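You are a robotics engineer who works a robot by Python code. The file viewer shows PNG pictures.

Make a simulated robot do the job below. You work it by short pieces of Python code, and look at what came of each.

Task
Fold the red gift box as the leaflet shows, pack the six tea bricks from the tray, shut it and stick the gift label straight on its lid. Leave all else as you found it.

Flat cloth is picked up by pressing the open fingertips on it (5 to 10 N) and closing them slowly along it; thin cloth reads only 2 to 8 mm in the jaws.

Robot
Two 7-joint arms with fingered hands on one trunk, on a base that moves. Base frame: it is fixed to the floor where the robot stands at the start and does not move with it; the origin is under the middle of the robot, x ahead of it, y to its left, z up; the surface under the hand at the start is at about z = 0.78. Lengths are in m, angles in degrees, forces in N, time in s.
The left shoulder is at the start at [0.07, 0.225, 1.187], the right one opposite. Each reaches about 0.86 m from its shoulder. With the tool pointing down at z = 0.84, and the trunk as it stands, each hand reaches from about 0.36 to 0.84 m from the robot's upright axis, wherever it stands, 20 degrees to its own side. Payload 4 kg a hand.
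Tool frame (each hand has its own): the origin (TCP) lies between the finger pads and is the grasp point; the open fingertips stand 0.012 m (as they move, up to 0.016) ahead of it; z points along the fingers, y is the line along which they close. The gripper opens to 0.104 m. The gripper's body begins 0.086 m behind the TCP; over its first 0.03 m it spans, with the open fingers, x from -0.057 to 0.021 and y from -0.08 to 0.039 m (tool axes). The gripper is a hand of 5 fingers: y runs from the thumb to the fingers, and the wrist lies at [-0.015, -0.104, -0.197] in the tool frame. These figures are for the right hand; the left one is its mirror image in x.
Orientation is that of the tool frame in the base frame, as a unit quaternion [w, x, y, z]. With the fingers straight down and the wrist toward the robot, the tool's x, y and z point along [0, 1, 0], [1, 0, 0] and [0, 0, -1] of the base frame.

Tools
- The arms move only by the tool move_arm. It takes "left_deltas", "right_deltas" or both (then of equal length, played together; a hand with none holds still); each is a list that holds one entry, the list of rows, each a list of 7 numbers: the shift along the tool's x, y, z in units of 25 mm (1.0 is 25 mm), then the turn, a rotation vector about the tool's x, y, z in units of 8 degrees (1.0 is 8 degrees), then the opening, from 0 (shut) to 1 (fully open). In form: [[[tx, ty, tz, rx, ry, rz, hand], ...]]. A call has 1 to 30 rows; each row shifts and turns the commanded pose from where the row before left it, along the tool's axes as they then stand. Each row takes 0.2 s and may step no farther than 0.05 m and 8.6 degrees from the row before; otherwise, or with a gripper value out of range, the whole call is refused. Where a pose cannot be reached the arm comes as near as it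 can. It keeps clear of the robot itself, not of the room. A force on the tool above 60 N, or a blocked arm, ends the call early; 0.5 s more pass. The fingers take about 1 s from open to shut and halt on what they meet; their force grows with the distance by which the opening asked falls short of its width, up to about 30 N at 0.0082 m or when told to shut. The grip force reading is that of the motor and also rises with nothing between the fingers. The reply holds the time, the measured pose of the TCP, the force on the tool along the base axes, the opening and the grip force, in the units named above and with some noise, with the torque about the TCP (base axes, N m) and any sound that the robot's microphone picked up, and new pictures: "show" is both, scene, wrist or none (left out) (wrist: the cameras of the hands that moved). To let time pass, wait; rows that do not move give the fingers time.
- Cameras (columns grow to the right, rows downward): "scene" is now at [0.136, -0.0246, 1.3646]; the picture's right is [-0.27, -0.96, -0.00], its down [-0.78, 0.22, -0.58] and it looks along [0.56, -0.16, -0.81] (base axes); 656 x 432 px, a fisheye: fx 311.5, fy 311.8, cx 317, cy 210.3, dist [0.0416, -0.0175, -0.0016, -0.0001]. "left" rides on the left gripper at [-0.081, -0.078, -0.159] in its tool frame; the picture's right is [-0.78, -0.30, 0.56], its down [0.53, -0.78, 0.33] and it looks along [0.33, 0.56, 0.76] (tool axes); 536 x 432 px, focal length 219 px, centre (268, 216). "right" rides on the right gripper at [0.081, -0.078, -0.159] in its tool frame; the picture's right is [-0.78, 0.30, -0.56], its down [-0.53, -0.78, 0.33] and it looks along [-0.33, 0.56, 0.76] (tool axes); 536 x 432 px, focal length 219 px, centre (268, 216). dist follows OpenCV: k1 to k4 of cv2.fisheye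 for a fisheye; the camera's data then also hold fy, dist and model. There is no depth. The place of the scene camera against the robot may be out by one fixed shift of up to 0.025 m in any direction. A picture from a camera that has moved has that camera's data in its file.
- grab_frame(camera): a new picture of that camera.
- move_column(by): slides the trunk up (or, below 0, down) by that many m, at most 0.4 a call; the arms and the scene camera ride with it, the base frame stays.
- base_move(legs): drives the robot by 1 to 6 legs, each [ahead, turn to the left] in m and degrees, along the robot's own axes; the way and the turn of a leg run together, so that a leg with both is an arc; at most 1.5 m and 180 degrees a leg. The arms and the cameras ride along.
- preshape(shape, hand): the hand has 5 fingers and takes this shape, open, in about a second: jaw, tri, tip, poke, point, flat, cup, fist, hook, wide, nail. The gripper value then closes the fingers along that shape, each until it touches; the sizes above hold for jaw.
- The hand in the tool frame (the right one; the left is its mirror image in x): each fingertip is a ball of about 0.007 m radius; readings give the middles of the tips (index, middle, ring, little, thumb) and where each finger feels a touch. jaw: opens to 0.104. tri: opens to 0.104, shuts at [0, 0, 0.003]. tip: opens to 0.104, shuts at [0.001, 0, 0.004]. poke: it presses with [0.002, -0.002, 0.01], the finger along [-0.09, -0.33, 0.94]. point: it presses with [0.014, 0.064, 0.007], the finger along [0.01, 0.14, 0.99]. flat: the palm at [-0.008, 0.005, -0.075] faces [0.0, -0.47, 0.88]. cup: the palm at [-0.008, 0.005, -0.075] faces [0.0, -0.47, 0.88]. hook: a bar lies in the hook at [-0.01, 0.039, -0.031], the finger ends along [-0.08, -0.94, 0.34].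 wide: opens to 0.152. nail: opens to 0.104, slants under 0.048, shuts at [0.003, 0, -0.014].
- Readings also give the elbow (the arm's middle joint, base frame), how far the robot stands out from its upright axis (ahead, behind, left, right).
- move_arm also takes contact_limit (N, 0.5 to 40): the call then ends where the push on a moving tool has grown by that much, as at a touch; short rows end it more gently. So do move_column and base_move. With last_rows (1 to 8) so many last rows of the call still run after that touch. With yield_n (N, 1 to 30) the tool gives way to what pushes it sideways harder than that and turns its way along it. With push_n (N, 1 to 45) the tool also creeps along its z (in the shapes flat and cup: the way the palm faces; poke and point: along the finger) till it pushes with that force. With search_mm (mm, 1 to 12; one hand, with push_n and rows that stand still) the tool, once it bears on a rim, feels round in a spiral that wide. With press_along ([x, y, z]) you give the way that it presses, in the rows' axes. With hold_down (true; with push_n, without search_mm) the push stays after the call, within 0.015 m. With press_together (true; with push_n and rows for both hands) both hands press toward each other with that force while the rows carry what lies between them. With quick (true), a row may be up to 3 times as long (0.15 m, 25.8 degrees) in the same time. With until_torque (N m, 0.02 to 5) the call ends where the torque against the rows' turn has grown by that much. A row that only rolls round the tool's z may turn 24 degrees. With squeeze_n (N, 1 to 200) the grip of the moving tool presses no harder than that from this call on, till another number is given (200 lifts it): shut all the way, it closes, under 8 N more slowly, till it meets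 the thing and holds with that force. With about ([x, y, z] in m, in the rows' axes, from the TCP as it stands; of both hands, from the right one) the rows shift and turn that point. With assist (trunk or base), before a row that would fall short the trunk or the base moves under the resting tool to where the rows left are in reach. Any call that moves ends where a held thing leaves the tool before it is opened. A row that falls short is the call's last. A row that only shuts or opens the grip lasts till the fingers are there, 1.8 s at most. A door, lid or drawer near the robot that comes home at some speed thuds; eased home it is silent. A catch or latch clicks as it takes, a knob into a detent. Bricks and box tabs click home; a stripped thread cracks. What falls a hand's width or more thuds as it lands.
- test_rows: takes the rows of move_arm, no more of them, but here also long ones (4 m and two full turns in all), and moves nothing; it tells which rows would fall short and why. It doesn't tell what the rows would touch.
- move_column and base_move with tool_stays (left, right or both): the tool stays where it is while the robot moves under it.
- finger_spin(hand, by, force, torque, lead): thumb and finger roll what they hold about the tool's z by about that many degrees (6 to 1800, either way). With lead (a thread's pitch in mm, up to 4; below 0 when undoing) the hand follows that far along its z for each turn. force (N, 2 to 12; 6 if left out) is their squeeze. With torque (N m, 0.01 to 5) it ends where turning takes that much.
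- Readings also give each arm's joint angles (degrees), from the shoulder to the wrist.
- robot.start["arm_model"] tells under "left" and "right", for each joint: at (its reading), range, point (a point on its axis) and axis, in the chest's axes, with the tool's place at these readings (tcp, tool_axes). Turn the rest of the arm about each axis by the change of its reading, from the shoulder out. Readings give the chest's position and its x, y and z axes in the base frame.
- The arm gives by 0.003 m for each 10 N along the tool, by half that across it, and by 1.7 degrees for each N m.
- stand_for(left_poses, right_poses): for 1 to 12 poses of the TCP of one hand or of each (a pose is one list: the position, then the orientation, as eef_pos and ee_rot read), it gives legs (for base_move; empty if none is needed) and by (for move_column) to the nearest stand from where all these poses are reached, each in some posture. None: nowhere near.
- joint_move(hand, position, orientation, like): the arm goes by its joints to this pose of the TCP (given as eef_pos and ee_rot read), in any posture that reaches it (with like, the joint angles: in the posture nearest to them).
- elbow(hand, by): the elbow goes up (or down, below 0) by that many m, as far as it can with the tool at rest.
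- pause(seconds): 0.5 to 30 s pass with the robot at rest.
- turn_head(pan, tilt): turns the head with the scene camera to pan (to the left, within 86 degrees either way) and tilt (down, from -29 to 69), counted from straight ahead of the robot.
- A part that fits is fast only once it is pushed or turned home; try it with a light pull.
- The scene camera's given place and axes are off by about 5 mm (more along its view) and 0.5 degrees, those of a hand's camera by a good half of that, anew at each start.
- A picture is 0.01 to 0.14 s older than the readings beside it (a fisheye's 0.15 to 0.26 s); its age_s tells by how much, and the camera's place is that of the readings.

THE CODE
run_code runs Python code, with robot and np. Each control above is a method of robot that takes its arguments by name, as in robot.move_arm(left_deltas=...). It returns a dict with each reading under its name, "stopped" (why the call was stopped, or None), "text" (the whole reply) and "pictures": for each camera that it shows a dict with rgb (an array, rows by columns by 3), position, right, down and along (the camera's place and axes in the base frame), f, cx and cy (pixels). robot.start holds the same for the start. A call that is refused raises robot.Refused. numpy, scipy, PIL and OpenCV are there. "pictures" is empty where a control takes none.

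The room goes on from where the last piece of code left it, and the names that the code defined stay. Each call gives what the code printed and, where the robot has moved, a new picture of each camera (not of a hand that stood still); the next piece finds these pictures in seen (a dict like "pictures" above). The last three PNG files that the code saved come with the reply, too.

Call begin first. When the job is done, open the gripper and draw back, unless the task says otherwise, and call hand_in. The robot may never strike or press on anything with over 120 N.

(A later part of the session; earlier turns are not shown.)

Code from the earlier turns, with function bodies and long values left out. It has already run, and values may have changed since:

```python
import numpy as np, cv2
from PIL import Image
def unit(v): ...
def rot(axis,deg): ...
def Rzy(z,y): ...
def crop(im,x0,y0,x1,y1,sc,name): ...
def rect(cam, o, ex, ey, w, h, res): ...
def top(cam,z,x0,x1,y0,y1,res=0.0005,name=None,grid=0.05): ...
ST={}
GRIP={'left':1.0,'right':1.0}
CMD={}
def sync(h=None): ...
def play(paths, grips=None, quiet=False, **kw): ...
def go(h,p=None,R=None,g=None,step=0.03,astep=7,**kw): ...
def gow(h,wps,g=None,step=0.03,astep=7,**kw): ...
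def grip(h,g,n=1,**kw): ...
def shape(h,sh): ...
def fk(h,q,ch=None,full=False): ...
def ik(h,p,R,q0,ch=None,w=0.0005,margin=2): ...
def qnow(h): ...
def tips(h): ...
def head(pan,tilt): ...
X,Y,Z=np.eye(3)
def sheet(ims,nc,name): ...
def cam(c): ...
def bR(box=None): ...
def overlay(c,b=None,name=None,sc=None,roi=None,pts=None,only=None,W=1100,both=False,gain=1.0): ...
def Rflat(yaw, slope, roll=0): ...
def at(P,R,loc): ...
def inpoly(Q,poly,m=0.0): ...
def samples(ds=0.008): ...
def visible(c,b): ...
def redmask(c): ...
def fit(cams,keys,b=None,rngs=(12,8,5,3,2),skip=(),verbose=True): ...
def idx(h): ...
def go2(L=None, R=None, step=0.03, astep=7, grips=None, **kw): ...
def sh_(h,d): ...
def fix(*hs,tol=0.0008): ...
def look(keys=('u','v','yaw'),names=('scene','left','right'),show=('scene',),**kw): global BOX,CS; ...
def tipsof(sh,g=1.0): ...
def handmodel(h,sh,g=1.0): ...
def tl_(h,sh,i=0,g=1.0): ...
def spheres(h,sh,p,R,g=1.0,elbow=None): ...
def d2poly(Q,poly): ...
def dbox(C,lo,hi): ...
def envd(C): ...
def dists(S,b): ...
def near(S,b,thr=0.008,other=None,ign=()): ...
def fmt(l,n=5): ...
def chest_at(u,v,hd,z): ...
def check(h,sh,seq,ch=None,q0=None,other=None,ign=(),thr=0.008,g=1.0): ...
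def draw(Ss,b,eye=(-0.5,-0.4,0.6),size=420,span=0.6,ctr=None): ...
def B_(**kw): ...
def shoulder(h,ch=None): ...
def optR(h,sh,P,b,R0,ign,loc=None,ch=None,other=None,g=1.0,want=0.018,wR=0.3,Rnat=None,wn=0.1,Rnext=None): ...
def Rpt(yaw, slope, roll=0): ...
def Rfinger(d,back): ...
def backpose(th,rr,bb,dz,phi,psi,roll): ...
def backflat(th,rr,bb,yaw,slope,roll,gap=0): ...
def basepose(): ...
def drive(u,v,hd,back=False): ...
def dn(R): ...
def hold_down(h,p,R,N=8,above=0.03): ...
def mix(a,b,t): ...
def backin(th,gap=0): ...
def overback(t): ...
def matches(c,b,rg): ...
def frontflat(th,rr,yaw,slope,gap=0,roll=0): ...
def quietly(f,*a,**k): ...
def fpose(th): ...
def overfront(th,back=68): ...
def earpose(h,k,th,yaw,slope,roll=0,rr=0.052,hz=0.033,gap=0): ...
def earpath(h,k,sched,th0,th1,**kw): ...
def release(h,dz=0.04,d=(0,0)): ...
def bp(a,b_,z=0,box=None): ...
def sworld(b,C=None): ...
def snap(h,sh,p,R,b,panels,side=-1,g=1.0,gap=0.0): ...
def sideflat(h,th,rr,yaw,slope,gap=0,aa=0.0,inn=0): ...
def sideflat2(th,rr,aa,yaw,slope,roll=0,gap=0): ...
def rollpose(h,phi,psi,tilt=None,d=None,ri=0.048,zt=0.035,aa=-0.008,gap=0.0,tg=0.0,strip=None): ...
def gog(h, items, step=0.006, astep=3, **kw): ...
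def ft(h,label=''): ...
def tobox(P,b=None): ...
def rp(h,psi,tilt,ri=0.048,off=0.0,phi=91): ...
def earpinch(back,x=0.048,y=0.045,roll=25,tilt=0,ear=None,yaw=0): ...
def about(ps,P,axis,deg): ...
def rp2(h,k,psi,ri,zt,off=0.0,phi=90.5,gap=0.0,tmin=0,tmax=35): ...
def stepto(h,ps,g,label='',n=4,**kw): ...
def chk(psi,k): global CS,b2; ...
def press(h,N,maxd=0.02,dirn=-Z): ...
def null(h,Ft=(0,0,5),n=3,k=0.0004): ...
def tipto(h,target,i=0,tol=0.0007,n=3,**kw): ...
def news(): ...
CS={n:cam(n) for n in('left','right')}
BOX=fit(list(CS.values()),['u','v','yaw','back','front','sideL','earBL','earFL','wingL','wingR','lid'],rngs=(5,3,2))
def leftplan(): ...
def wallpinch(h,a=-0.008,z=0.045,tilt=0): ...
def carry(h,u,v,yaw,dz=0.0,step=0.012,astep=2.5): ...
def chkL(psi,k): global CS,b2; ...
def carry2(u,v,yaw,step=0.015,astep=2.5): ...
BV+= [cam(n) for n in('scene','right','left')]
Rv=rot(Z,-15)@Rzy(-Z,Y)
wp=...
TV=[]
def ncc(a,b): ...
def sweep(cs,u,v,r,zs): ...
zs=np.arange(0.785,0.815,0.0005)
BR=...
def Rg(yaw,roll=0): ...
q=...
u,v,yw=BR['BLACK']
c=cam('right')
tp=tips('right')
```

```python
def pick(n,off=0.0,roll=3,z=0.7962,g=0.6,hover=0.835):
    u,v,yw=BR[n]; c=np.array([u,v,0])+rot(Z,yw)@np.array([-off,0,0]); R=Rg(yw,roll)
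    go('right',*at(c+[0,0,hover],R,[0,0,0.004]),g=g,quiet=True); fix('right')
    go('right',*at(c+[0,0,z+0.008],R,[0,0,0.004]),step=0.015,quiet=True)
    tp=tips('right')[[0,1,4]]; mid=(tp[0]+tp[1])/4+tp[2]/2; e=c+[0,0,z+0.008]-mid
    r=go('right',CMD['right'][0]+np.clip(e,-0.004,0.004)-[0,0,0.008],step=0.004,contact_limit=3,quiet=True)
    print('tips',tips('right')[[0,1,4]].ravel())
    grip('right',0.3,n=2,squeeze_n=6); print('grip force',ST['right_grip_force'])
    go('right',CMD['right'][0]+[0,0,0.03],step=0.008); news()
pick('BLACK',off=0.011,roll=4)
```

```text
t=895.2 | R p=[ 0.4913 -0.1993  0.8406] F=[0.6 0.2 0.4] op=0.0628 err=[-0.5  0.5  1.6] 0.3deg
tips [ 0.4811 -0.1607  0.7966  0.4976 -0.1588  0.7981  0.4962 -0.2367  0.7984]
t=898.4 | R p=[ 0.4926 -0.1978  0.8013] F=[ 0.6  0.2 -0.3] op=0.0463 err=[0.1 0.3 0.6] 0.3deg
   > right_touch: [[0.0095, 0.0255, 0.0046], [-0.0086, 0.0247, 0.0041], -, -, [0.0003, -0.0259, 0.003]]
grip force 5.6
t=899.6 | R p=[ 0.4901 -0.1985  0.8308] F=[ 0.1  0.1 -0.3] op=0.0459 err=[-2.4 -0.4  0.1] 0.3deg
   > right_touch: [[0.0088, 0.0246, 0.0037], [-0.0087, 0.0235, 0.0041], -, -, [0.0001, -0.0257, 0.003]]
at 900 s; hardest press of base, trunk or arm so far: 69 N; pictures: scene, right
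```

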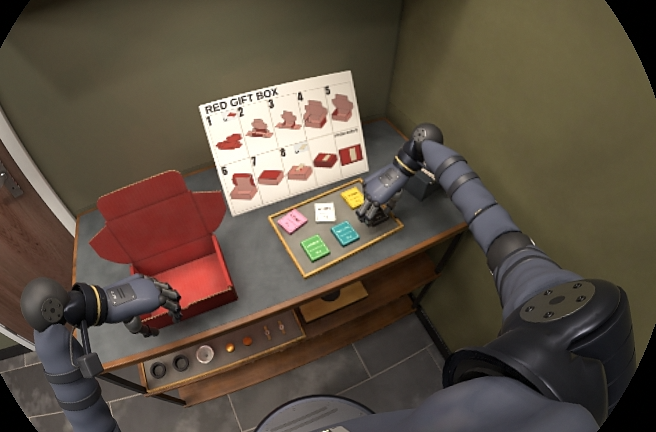

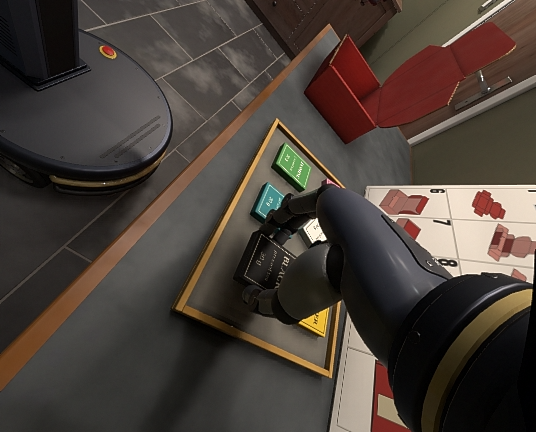

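```python
head(5,53)
go('left',np.array([0.46,0.53,0.92]),rot(Z,5)@Rzy(-Z,-Y),quiet=True)
def place(a_,b_,off=0.0,roll=3,gopen=0.555,zp=0.0145):
    R=Rg(BOX['yaw'],roll); p,R0=CMD['right']
    T1=at(bp(min(a_-off,0.005),b_,0.108),R,[0,0,0.004])
    gow('right',[(np.array([p[0],p[1],0.885]),None),T1],step=0.03,quiet=True); news()
    T2=at(bp(a_-off,b_,zp+0.008),R,[0,0,0.004])
    gow('right',[at(bp(a_-off,b_,0.08),R,[0,0,0.004]),T2],step=0.015,quiet=True); fix('right'); news()
    r=go('right',T2[0]-[0,0,0.016],step=0.002,contact_limit=2.0,quiet=True); print(tobox(tips('right'))[[0,1,4]].ravel())
    grip('right',gopen,n=2,quiet=True); print('open',ST['right_opening'],np.round(ST['right_force'],1)); news()
place(0.034,0.028,off=0.011,roll=4)
go('right',CMD['right'][0]+[0,0,0.022],step=0.008); sync('right')
look(keys=('u','v','yaw'),show=(),rngs=(5,3,2))
def boxtop(ns=('scene','left','right'),name='a.png',z=0.016):
    ims=[]
    for n in ns:
        c=dict(CS[n]); c['rgb']=np.clip(c['rgb']*1.4,0,255).astype(np.uint8)
        im=rect(c,bp(0.085,0.115,z),-(bR()@Y),-(bR()@X),0.23,0.17,0.0004).copy()
        f=lambda a_,b_:(int(round((0.115-b_)/0.0004)),int(round((0.085-a_)/0.0004)))
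        cv2.rectangle(im,f(0.07,0.0985),f(-0.07,-0.0985),(0,255,255),1)
        for a_ in np.arange(-0.06,0.061,0.02):
            for b_ in np.arange(-0.08,0.081,0.02): cv2.drawMarker(im,f(a_,b_),(255,255,0),cv2.MARKER_CROSS,9 if abs(a_)<1e-6 or abs(b_)<1e-6 else 4,1)
        ims.append(im)
    sheet(ims,len(ims),name)
boxtop()
```

```text
t=909.9 | R p=[0.5414 0.3214 0.8097] F=[-0.   0.8 -0.3] op=0.0456 err=[-0.6  1.8  0.7] 0.5deg
   > right_touch: [[0.0078, 0.0253, 0.0041], [-0.0077, 0.0242, 0.0038], -, -, [0.0005, -0.0255, 0.0029]]
t=912.2 STOP: stopped in row 8 (right hand): the force on the tool changed by as much as was asked; the commanded pose now lies on the row's line, as far along as the tool got | R p=[0.5422 0.3208 0.7958] F=[ 0.5 -1.3  1.3] op=0.0450 err=[0.1 1.2 2.8] 0.4deg
   > right_touch: [[0.0093, 0.0243, 0.004], [-0.0084, 0.0242, 0.0047], -, -, [-0.0006, -0.0258, 0.0034]]
[ 0.0145  0.0592  0.0097  0.0312  0.0581  0.0108  0.0234 -0.0027  0.012 ]
open 0.0576 [-1.1 -0.1 -0.5]
t=914.7 | R p=[0.5424 0.3218 0.818 ] F=[ 0.7 -0.4  0. ] op=0.0574 err=[0.3 1.  0.2] 0.1deg
fit {'u': 0.5184, 'v': 0.2908, 'yaw': 0.4} n 859 med px 0.61
at 915 s; hardest press of base, trunk or arm so far: 69 N; pictures: scene, right, left, a.png
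```

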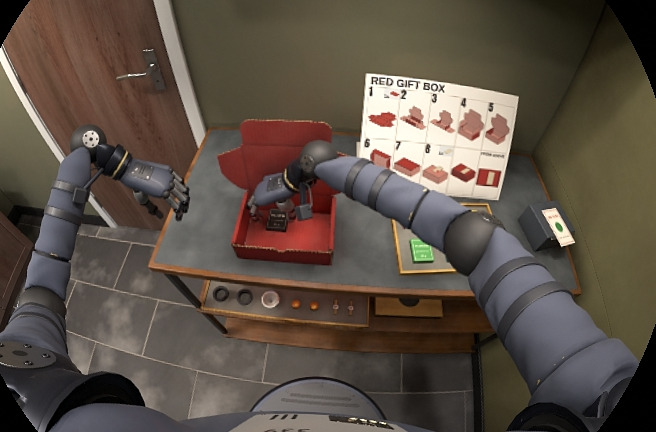

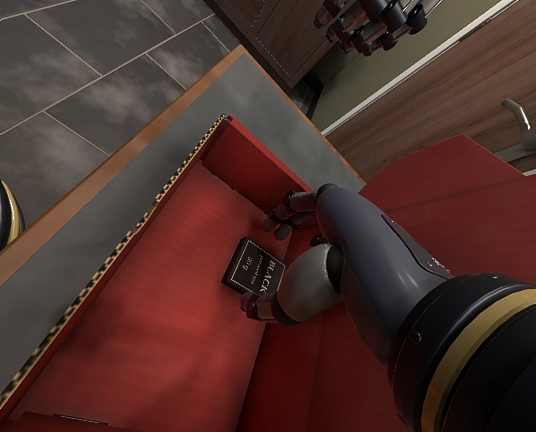

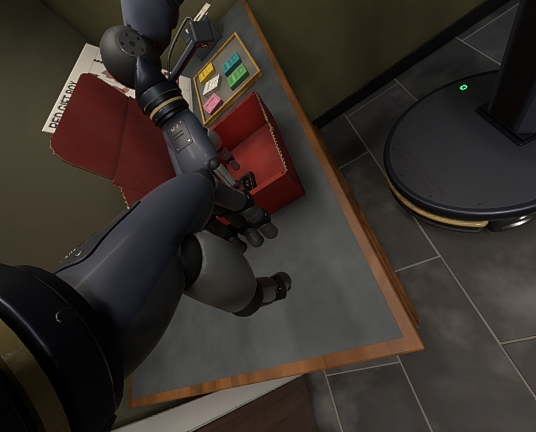

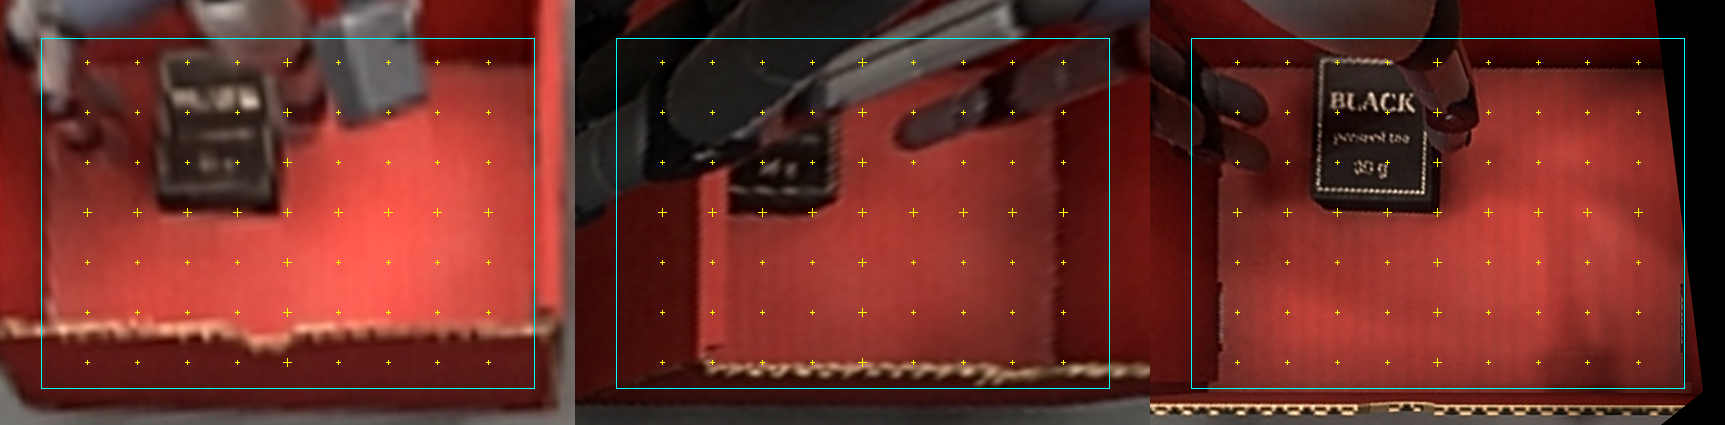

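```python
def shove(a_,b0,b1,roll=0,digit='f',z=0.012):
    # slide a brick along b; b0,b1 = ball centre start and end
    R=Rg(BOX['yaw'],roll); grip('right',0.06,n=1,quiet=True,squeeze_n=6)
    ft_=np.array(ST['right_fingertips']); loc=ft_[[0,1]].mean(0) if digit=='f' else ft_[4]
    go('right',*at(bp(a_,b0,0.032),R,loc),step=0.015,quiet=True); fix('right')
    cur=lambda:(tips('right')[[0,1]].mean(0) if digit=='f' else tips('right')[4])
    go('right',CMD['right'][0]+bp(a_,b0,z)-cur(),step=0.007,contact_limit=3,quiet=True); print('start',tobox(cur()))
    e=bp(a_,b1,z)-cur(); go('right',CMD['right'][0]+e,step=0.005,quiet=True); print('end',tobox(cur()),np.round(ST['right_force'],1)); news()
    go('right',CMD['right'][0]-unit(e)*0.005,quiet=True); go('right',CMD['right'][0]+[0,0,0.025],step=0.012,quiet=True)
shove(0.030,-0.011,0.032,roll=9)
go('right',CMD['right'][0]+[-0.025,-0.01,0.02],quiet=True)
look(keys=('u','v','yaw'),show=(),rngs=(5,3,2)); boxtop(('scene','right'))
```

```text
t=918.1 | R p=[0.5492 0.2724 0.8166] F=[0.2 1.1 0.4] op=0.0043 err=[ 0.4  0.4 -0.2] 0.5deg
start [[ 0.0287 -0.0126  0.0135]]
end [[0.0306 0.0334 0.0127]] [ 0.7 -0.8  0.8]
fit {'u': 0.5188, 'v': 0.2901, 'yaw': 0.3} n 902 med px 0.70
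at 924 s; hardest press of base, trunk or arm so far: 69 N; pictures: scene, right, a.png
```

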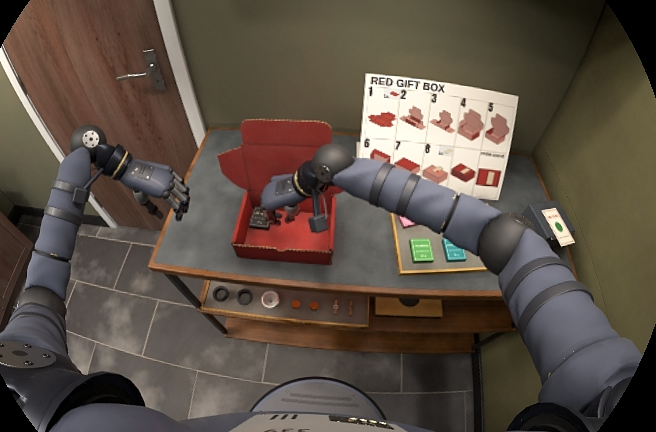

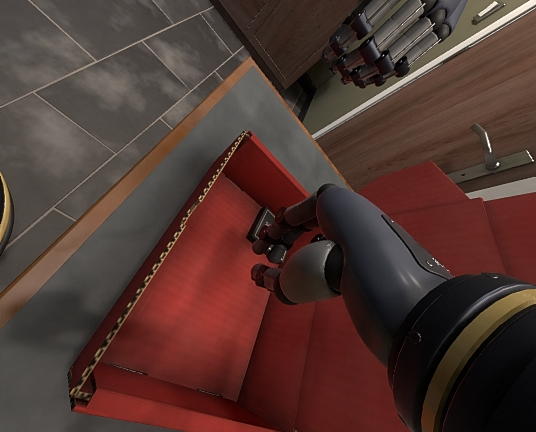

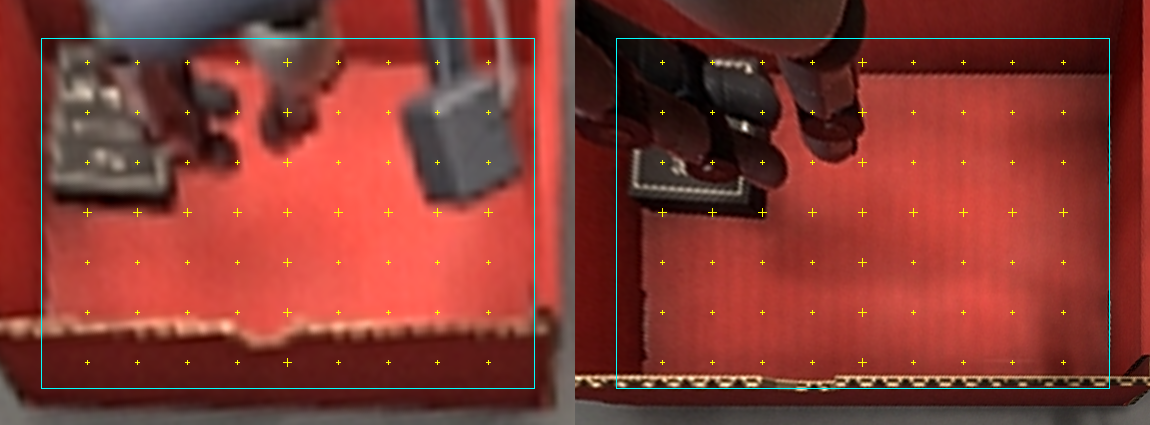

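```python
def dragtop(a_,b_,da,db,roll=10,tilt=14,N=1.5):
    R=bR()@rot(Y,-roll)@rot(X,tilt)@Rzy(-Z,Y); loc=np.array(ST['right_fingertips'])[4]
    ps=at(bp(a_,b_,0.03),R,loc); print(fmt(near(spheres('right','tri',*at(bp(a_,b_,0.022),R,loc),0.06),BOX,0.01),4))
    go('right',*ps,step=0.015,quiet=True); fix('right')
    go('right',CMD['right'][0]+bp(a_,b_,0.027)-tips('right')[4],quiet=True)
    go('right',CMD['right'][0]-[0,0,0.012],step=0.001,contact_limit=N,quiet=True); print('touch',tobox(tips('right'))[[0,4]].ravel())
    play({'right':[(CMD['right'][0]-[0,0,0.001],R)]*3},quiet=True); print(np.round(ST['right_force'],1),ST.get('right_touch') if 'right_touch' in ST['text'] else None)
    go('right',CMD['right'][0]+bR()@np.array([da,db,0]),step=0.002,quiet=True); print('end',tobox(tips('right'))[4],np.round(ST['right_force'],1))
    go('right',CMD['right'][0]+[0,0,0.02],step=0.007,quiet=True)
dragtop(0.033,0.053,0,-0.005)
go('right',bp(-0.01,-0.02,0.075),Rg(0,4),quiet=True)
look(keys=('u','v','yaw'),show=(),rngs=(5,3,2)); boxtop(('scene','right'),z=0.015)
```

```text
stripL/middle1:3 stripL/middle2:3 innL/middle1:3 innL/middle2:3
t=926.3 | R p=[0.5503 0.3528 0.8172] F=[ 0.3  0.1 -0.4] op=0.0050 err=[-0.4  0.2 -1.1] 0.2deg
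t=928.5 STOP: stopped in row 6 (right hand): the force on the tool changed by as much as was asked; the commanded pose now lies on the row's line, as far along as the tool got | R p=[0.5507 0.3518 0.8125] F=[-0.1 -0.   0.4] op=0.0060 err=[-0.4 -0.6  8.1] 0.2deg
   > right_touch: [-, -, -, -, [0.0032, -0.0146, 0.0121]]
touch [0.0242 0.0725 0.0285 0.033  0.0522 0.0257]
[-0.1 -0.9  2.1] [None, None, None, None, [0.0029, -0.0149, 0.0113]]
end [0.0334 0.0486 0.0246] [-0.4  1.4  3. ]
fit {'u': 0.5198, 'v': 0.2901, 'yaw': 0.2} n 911 med px 0.71
at 932 s; hardest press of base, trunk or arm so far: 69 N; pictures: scene, right, a.png
```

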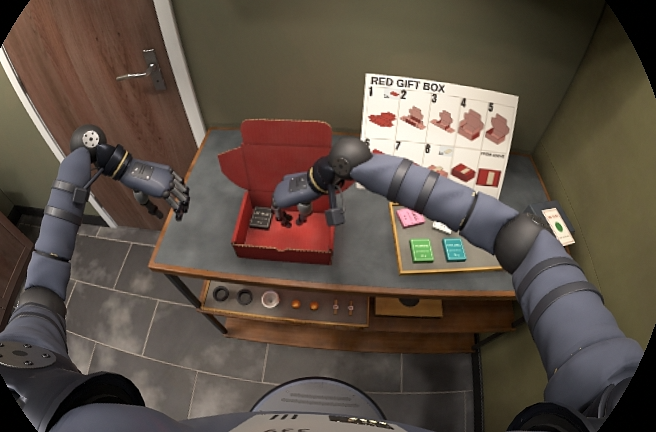

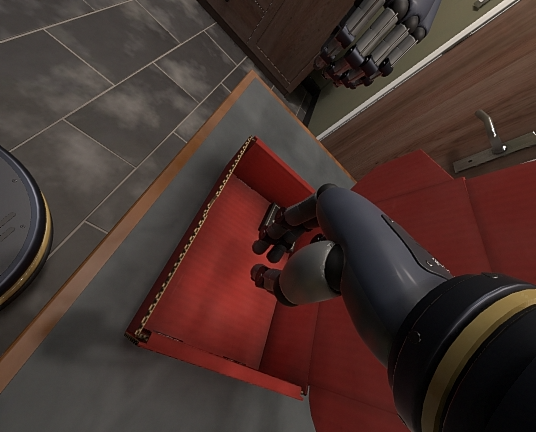

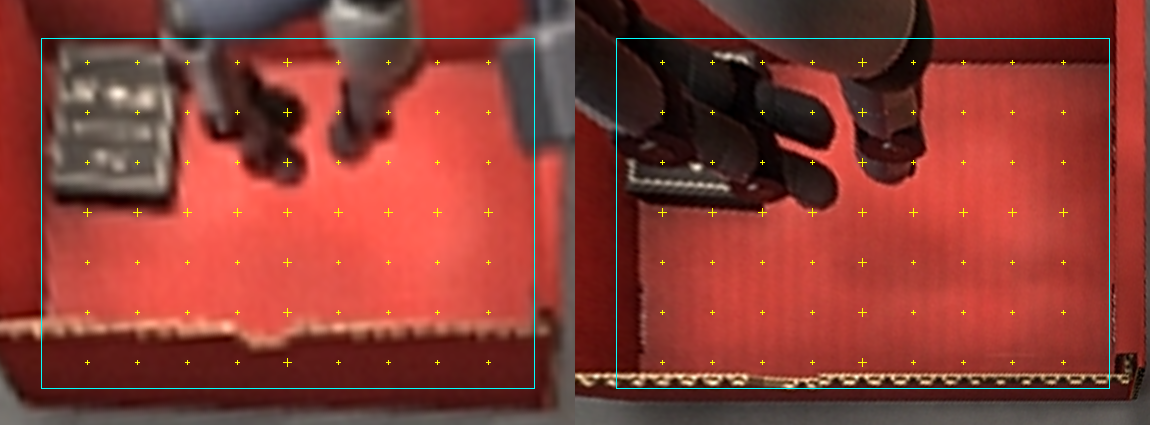

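```python
go('right',bp(-0.01,-0.03,0.112),quiet=True)
u,v,yw=BR['OOLONG']; go('right',*at([u,v,0.885],Rg(yw,3),[0,0,0.004]),g=0.6,quiet=True)
LPARK=CMD['left']
def leftlook(a_=0.0,b_=0.02,z=0.115):
    ps=(bp(a_,b_,z),bR()@rot(Y,-0)@Rzy(-Z,-Y)); go('left',*ps,quiet=True); grip('left',GRIP['left'],quiet=True); return cam('left')
c=leftlook(); print(tobox(c['position']))
CS['left']=c; CS['scene']=cam('scene'); BOX=fit([c],['u','v','yaw'],rngs=(5,3,2))
boxtop(('left',),z=0.002,name='a.png'); boxtop(('left',),z=0.018,name='b.png')
cc=dict(c); cc['rgb']=np.clip(c['rgb']*2.0,0,255).astype(np.uint8)
Image.fromarray(rect(cc,bp(0.08,0.115,0.002),-(bR()@Y),-(bR()@X),0.09,0.11,0.00012)).save('c.png')
```

```text
[[-0.0774  0.0972  0.2724]]
fit {'u': 0.5192, 'v': 0.2923, 'yaw': 0.7} n 272 med px 0.85
at 939 s; hardest press of base, trunk or arm so far: 69 N; pictures: scene, right, left, a.png, b.png, c.png
```

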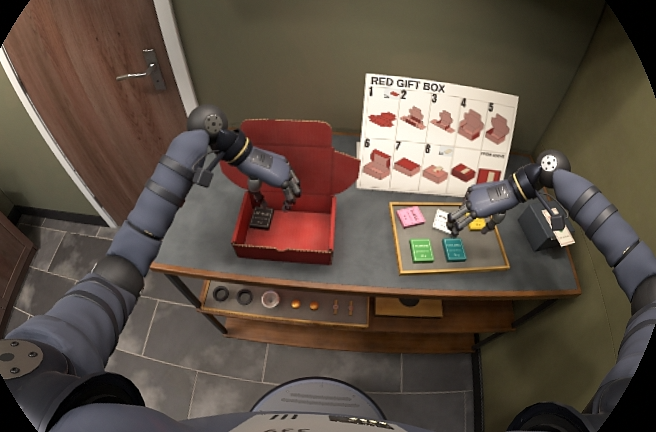

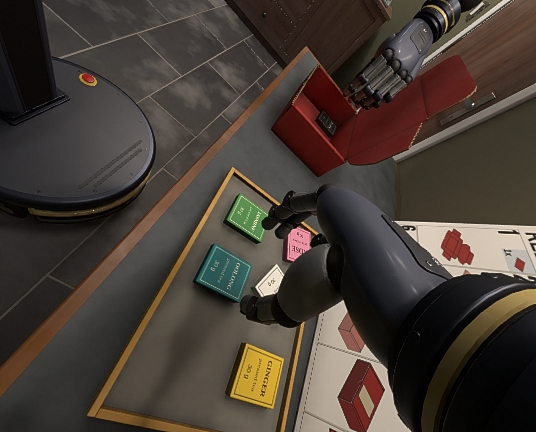

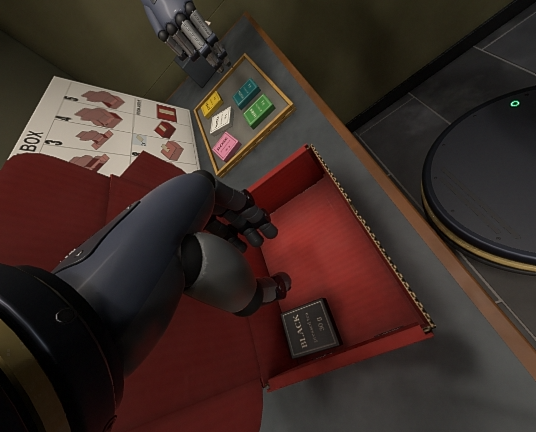

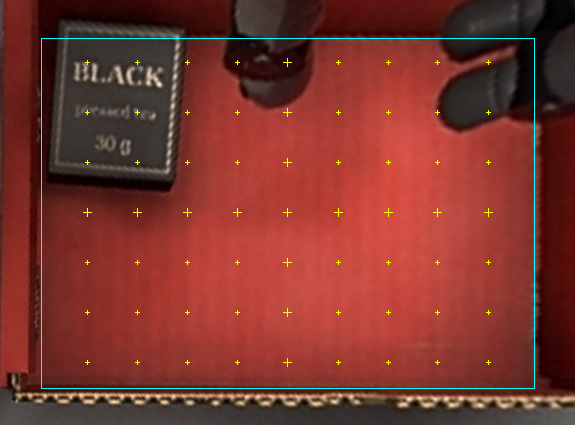

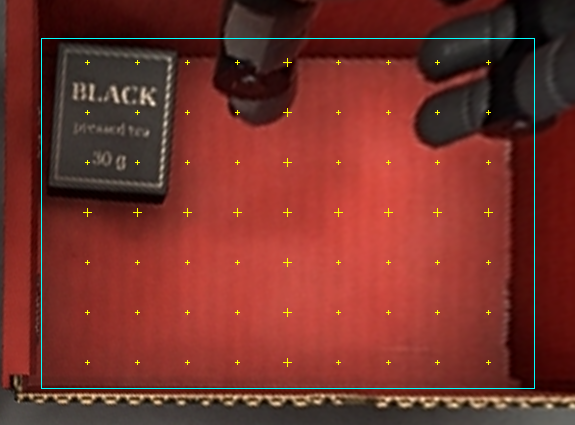

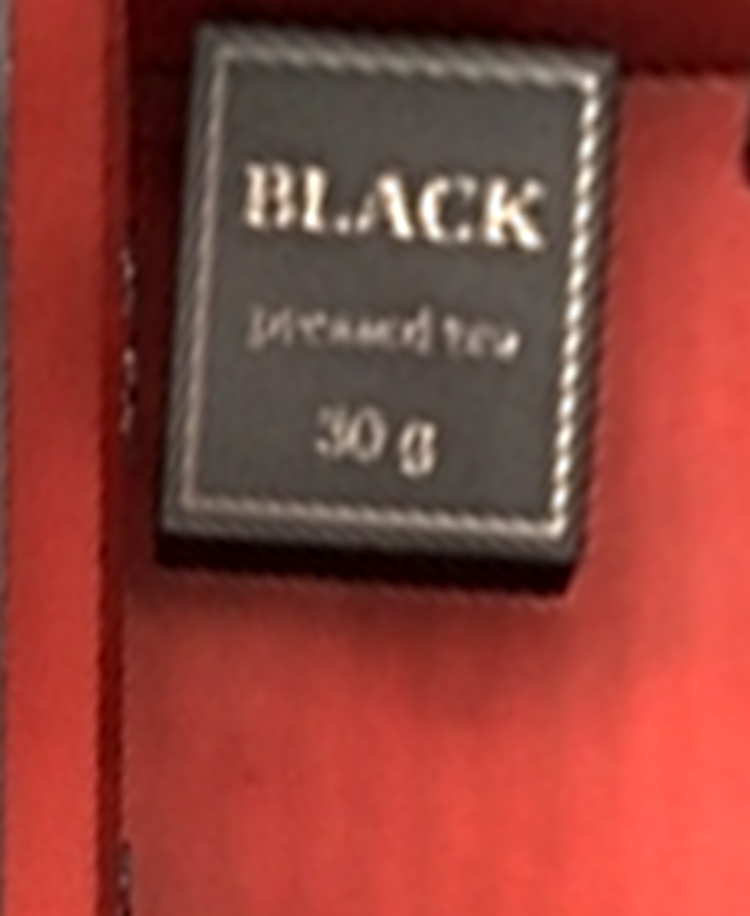

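```python
go('left',*LPARK,quiet=True)
def nudge_back(b_,a0,a1,z=0.0115,tilt=0):
    R=bR()@rot(X,tilt)@Rg(0,0); grip('right',0.06,n=1,quiet=True,squeeze_n=6); loc=np.array(ST['right_fingertips'])[1]
    print(fmt(near(spheres('right','tri',*at(bp(a1,b_,z),R,loc),0.06),BOX,0.01,ign=(('base',''),('table',''))),4))
    p=CMD['right'][0]
    gow('right',[(np.array([p[0],p[1],max(p[2],0.885)]),None) if abs(tobox(p)[0,1])>0.07 else (p,None),at(bp(a0,b_,0.10 if abs(tobox(p)[0,1])>0.07 else 0.04),R,loc),at(bp(a0,b_,0.032),R,loc)],step=0.025,quiet=True); fix('right')
    cur=lambda:tips('right')[1]
    go('right',CMD['right'][0]+bp(a0,b_,z)-cur(),step=0.007,contact_limit=3,quiet=True); print('start',tobox(cur()))
    e=bp(a1,b_,z)-cur(); go('right',CMD['right'][0]+e,step=0.003,quiet=True); print('end',tobox(cur()),np.round(ST['right_force'],1)); news()
    go('right',CMD['right'][0]-unit(e)*0.005,quiet=True); go('right',CMD['right'][0]+[0,0,0.03],step=0.012,quiet=True)
nudge_back(0.054,-0.006,0.005)
go('right',bp(-0.01,-0.03,0.112),quiet=True)
go('right',*at([u,v,0.885],Rg(yw,3),[0,0,0.004]),g=0.6,quiet=True)
def inspectL(a_=0.0,b_=0.02):
    global BOX
    c=leftlook(a_,b_); CS['left']=c; CS['scene']=cam('scene'); BOX=fit([c,CS['scene']],['u','v','yaw'],rngs=(5,3,2))
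    cc=dict(c); cc['rgb']=np.clip(c['rgb']*1.9,0,255).astype(np.uint8)
    Image.fromarray(rect(cc,bp(0.085,0.115,0.003),-(bR()@Y),-(bR()@X),0.23,0.17,0.0002)).save('a.png')
inspectL()
```

```text
start [[-0.0063  0.0549  0.0139]]
end [[0.0053 0.0539 0.0128]] [-0.8  0.2  0.4]
fit {'u': 0.519, 'v': 0.2917, 'yaw': 0.4} n 655 med px 0.72
at 959 s; hardest press of base, trunk or arm so far: 69 N; pictures: scene, right, a.png
```

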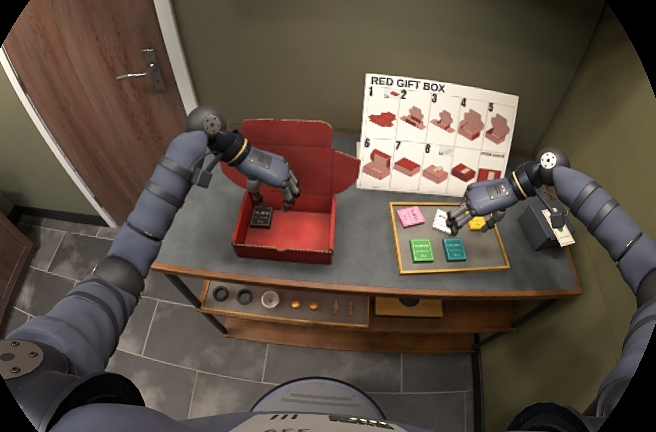

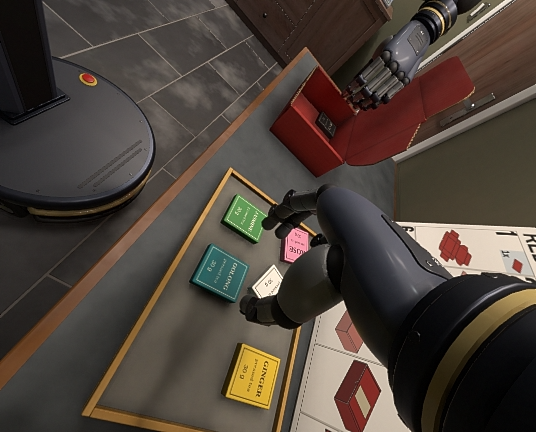

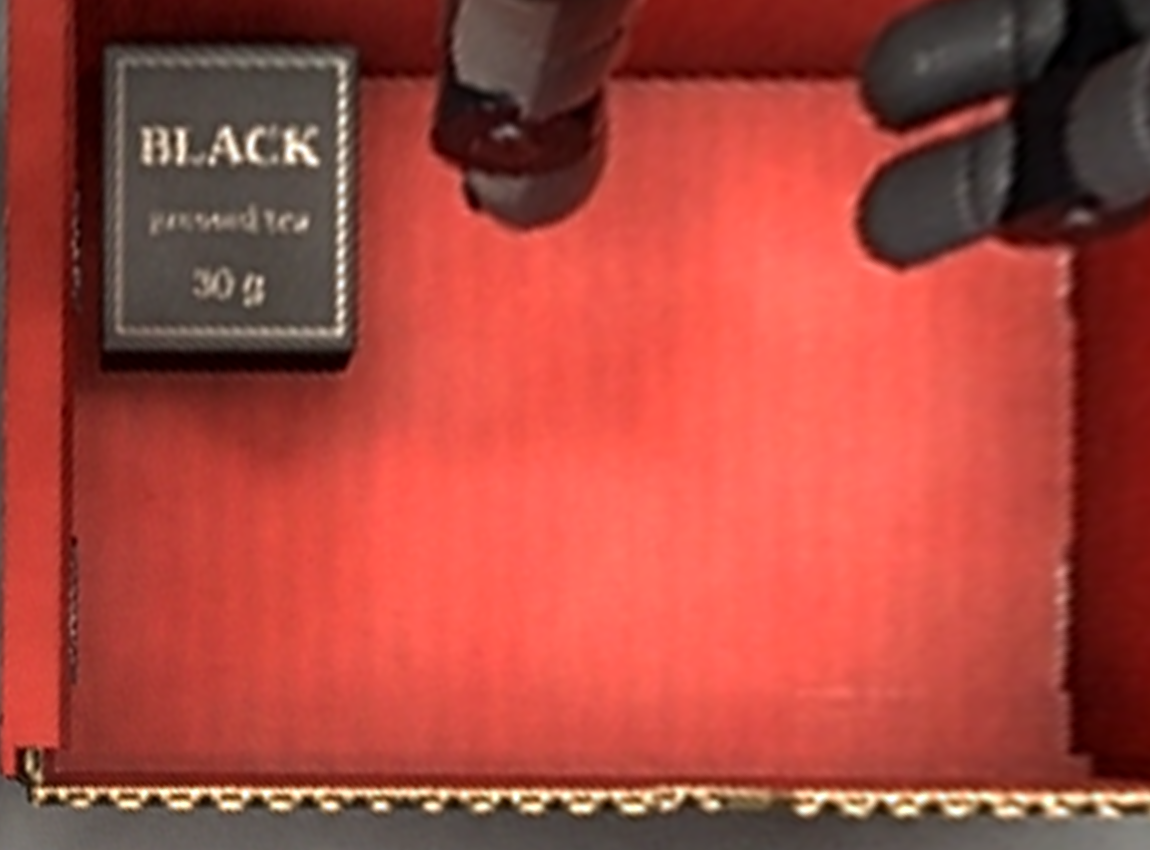

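```python
go('left',*LPARK,quiet=True)
def locate(n):
    u,v,yw=BR[n]; c=cam('right'); return top(c,0.801,u-0.05,u+0.05,v-0.05,v+0.05,res=0.00025,grid=0.02)
pick('OOLONG',off=0.014,roll=4)
place(0.0385,-0.036,off=0.014,roll=4)
go('right',CMD['right'][0]+[0,0,0.024],step=0.008,quiet=True); sync('right')
look(keys=('u','v','yaw'),show=(),rngs=(5,3,2)); boxtop(('right',),z=0.018,name='b.png')
shove(0.030,0.005,-0.026,roll=9,digit='t',z=0.0125)
go('right',bp(0.0,0.0,0.085),Rg(0,4),quiet=True)
look(keys=('u','v','yaw'),show=(),rngs=(5,3,2)); boxtop(('right',),z=0.003,name='c.png')
```

```text
t=962.0 | R p=[ 0.4817 -0.1155  0.8406] F=[-0.8 -1.1  0.5] op=0.0607 err=[-0.9 -0.2  1.6] 0.3deg
tips [ 0.4704 -0.078   0.7959  0.489  -0.0763  0.7965  0.4854 -0.1556  0.7972]
t=965.3 | R p=[ 0.4842 -0.1148  0.8002] F=[-0.5 -0.2  3.5] op=0.0465 err=[-0.5  0.4  2.7] 0.3deg
   > right_touch: [[0.011, 0.0291, 0.0086], [-0.008, 0.0249, 0.004], -, -, [0.0001, -0.0248, 0.0022]]
grip force 5.9
t=966.6 | R p=[ 0.483  -0.1153  0.8293] F=[-1.3  0.2 -1. ] op=0.0457 err=[-1.7 -0.1  1.8] 0.2deg
   > right_touch: [[0.009, 0.0253, 0.0037], [-0.0083, 0.025, 0.0036], -, -, [-0.0005, -0.025, 0.0033]]
t=972.8 | R p=[0.5439 0.2566 0.8087] F=[ 0.4 -0.5  0.5] op=0.0457 err=[ 0.4  0.8 -0.3] 0.4deg
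   > right_touch: [[0.0093, 0.0251, 0.005], [-0.0076, 0.0254, 0.0039], -, -, [0.0004, -0.0258, 0.0028]]
t=975.2 STOP: stopped in row 8 (right hand): the force on the tool changed by as much as was asked; the commanded pose now lies on the row's line, as far along as the tool got | R p=[0.5439 0.2549 0.794 ] F=[0.2 1.1 0.8] op=0.0458 err=[ 0.5 -1.   1. ] 0.5deg
   > right_touch: [[0.0084, 0.026, 0.0054], [-0.0092, 0.0253, 0.0041], -, -, [-0.0013, -0.0254, 0.003]]
[ 0.0159 -0.007   0.0081  0.0344 -0.0072  0.0103  0.0259 -0.0682  0.0098]
open 0.0567 [-0.6 -0.2  0.3]
fit {'u': 0.5202, 'v': 0.2903, 'yaw': 0.0} n 969 med px 0.63
t=981.4 | R p=[0.5508 0.3079 0.8187] F=[ 0.  -0.4 -0.4] op=0.0057 err=[1.  2.4 1.2] 0.3deg
   > right_touch: [-, -, -, [-0.0529, 0.0165, -0.043], -]
start [[0.0306 0.0039 0.0135]]
end [[ 0.0293 -0.0264  0.0126]] [0.3 0.2 0.8]
fit {'u': 0.5222, 'v': 0.2901, 'yaw': -0.5} n 886 med px 0.70
at 987 s; hardest press of base, trunk or arm so far: 69 N; pictures: scene, right, left, b.png, c.png
```

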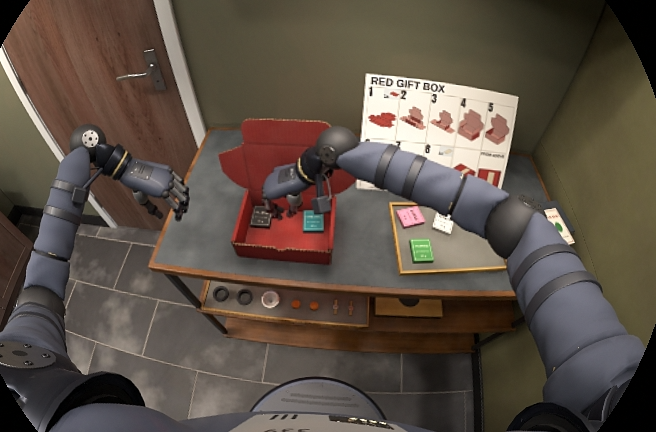

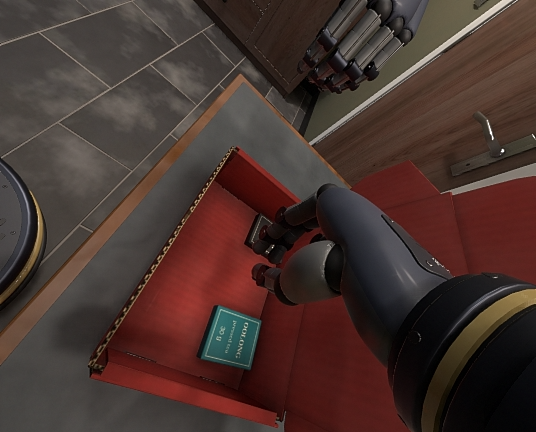

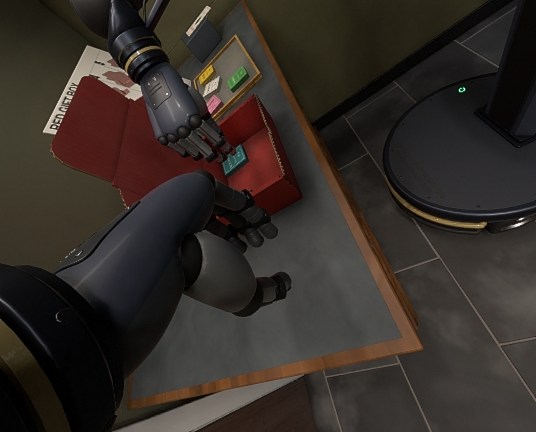

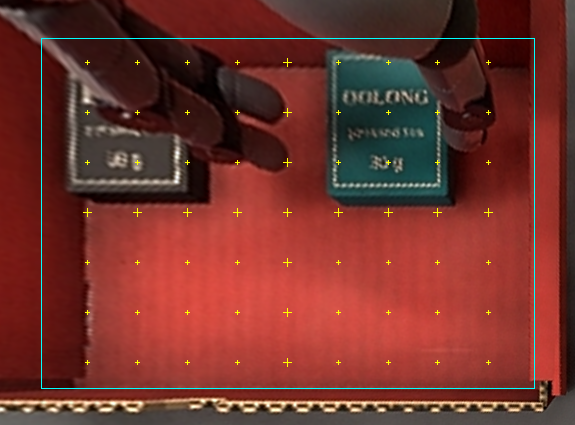

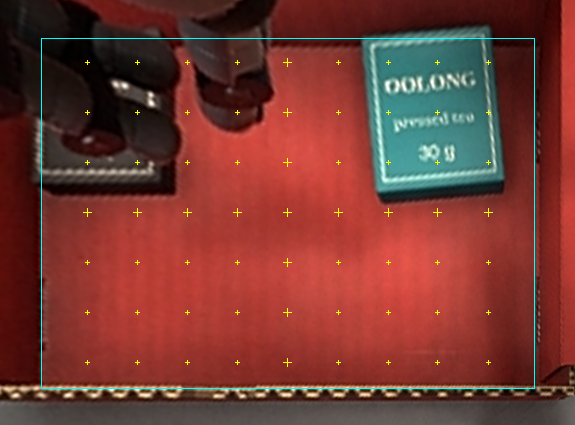

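```python
print(np.array(ST['right_fingertips']))
shove(0.039,-0.015,-0.035,roll=22,digit='t',z=0.0145)
nudge_back(-0.055,-0.008,0.0045,tilt=-8)
go('right',bp(0.0,0.0,0.085),Rg(0,4),quiet=True)
look(keys=('u','v','yaw'),show=(),rngs=(5,3,2)); boxtop(('right',),z=0.003,name='c.png')
```

```text
[[ 0.0092  0.0101  0.0041]
 [-0.0089  0.0097  0.0031]
 [-0.0247 -0.0072 -0.0557]
 [-0.0362 -0.0082 -0.0618]
 [-0.0002 -0.0111  0.0037]]
t=988.9 | R p=[0.5592 0.2862 0.8183] F=[-0.7 -0.3 -1.6] op=0.0056 err=[-0.3  0.4  0.4] 0.1deg
start [[ 0.0404 -0.0149  0.0154]]
end [[ 0.0386 -0.034   0.0155]] [-0.1  0.5 -0.8]
stripR/thumb1:1 innR/thumb1:1 stripR/thumb2:3 innR/thumb2:3
t=995.6 | R p=[0.5044 0.2254 0.8186] F=[-0.4 -0.3 -0.2] op=0.0056 err=[-0.2 -0.7 -0.3] 0.5deg
start [[-0.0075 -0.0554  0.0129]]
end [[ 0.002  -0.055   0.0116]] [ 0.6 -0.6  0.1]
fit {'u': 0.5233, 'v': 0.29, 'yaw': -0.0} n 882 med px 0.69
at 1000 s; hardest press of base, trunk or arm so far: 69 N; pictures: scene, c.png
```

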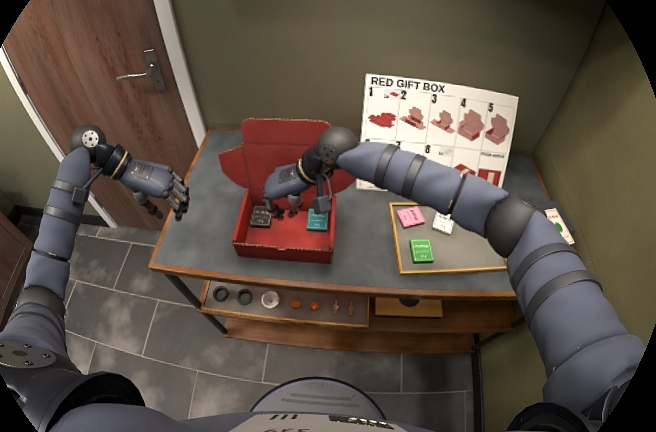

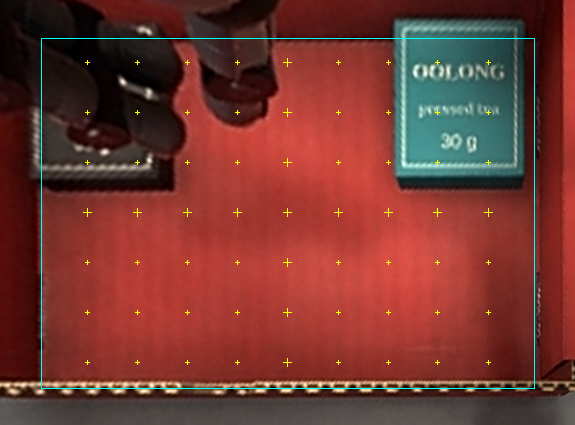

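```python
go('right',bp(-0.01,-0.03,0.112),quiet=True)
u,v,yw=BR['GINGER']; go('right',*at([u-0.014,v,0.885],Rg(yw,3),[0,0,0.004]),g=0.6,quiet=True)
pick('GINGER',off=0.013,roll=4,z=0.7985)
place(0.032,0.0,off=0.013,roll=4,gopen=0.515,zp=0.016)
go('right',CMD['right'][0]+[-0.004,0,0.026],step=0.008,quiet=True); sync('right')
nudge_back(0.0,-0.014,0.004)
go('right',bp(-0.01,-0.03,0.112),quiet=True)
u,v,yw=BR['JASMINE']; go('right',*at([u,v,0.885],Rg(yw,3),[0,0,0.004]),g=0.58,quiet=True)
inspectL()
```

```text
t=1006.2 | R p=[ 0.5763 -0.194   0.8393] F=[-0.7  0.6 -0.1] op=0.0628 err=[0.8 0.1 0.3] 0.3deg
tips [ 0.5633 -0.1565  0.7966  0.582  -0.1557  0.7983  0.5792 -0.2335  0.7979]
t=1009.3 | R p=[ 0.5753 -0.1937  0.8014] F=[-0.2  0.1 -0.1] op=0.0455 err=[ 1.3 -0.5  0. ] 0.3deg
   > right_touch: [[0.0088, 0.0224, 0.0042], [-0.0082, 0.0231, 0.0039], -, -, [-0.0007, -0.0269, 0.0028]]
grip force 5.6
t=1010.7 | R p=[ 0.5765 -0.1927  0.8311] F=[-0.2 -0.3 -0.5] op=0.0452 err=[ 2.5  0.5 -0.3] 0.3deg
   > right_touch: [[0.0091, 0.0244, 0.004], [-0.0087, 0.0228, 0.0041], -, -, [0.0, -0.0268, 0.0028]]
t=1017.3 | R p=[0.5406 0.2909 0.8112] F=[-0.2  0.1 -0.1] op=0.0452 err=[-1.4  0.9  0.7] 0.4deg
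   > right_touch: [[0.0086, 0.0229, 0.0035], [-0.0093, 0.0233, 0.0044], -, -, [-0.0001, -0.0265, 0.0026]]
[ 0.0109  0.03    0.0106  0.0273  0.0299  0.012   0.0189 -0.0309  0.0118]
open 0.0525 [-0.1  0.4 -0.3]

t=1024.8 | R p=[0.5011 0.2812 0.8179] F=[ 0.6 -1.   0.5] op=0.0088 err=[ 0.1  0.8 -0.2] 0.4deg
start [[-0.0143  0.      0.0135]]
end [[0.0031 0.0003 0.0131]] [-0.5 -0.2 -0.5]
fit {'u': 0.5233, 'v': 0.2921, 'yaw': 0.8} n 614 med px 0.75
at 1035 s; hardest press of base, trunk or arm so far: 69 N; pictures: scene, right, left, a.png
```

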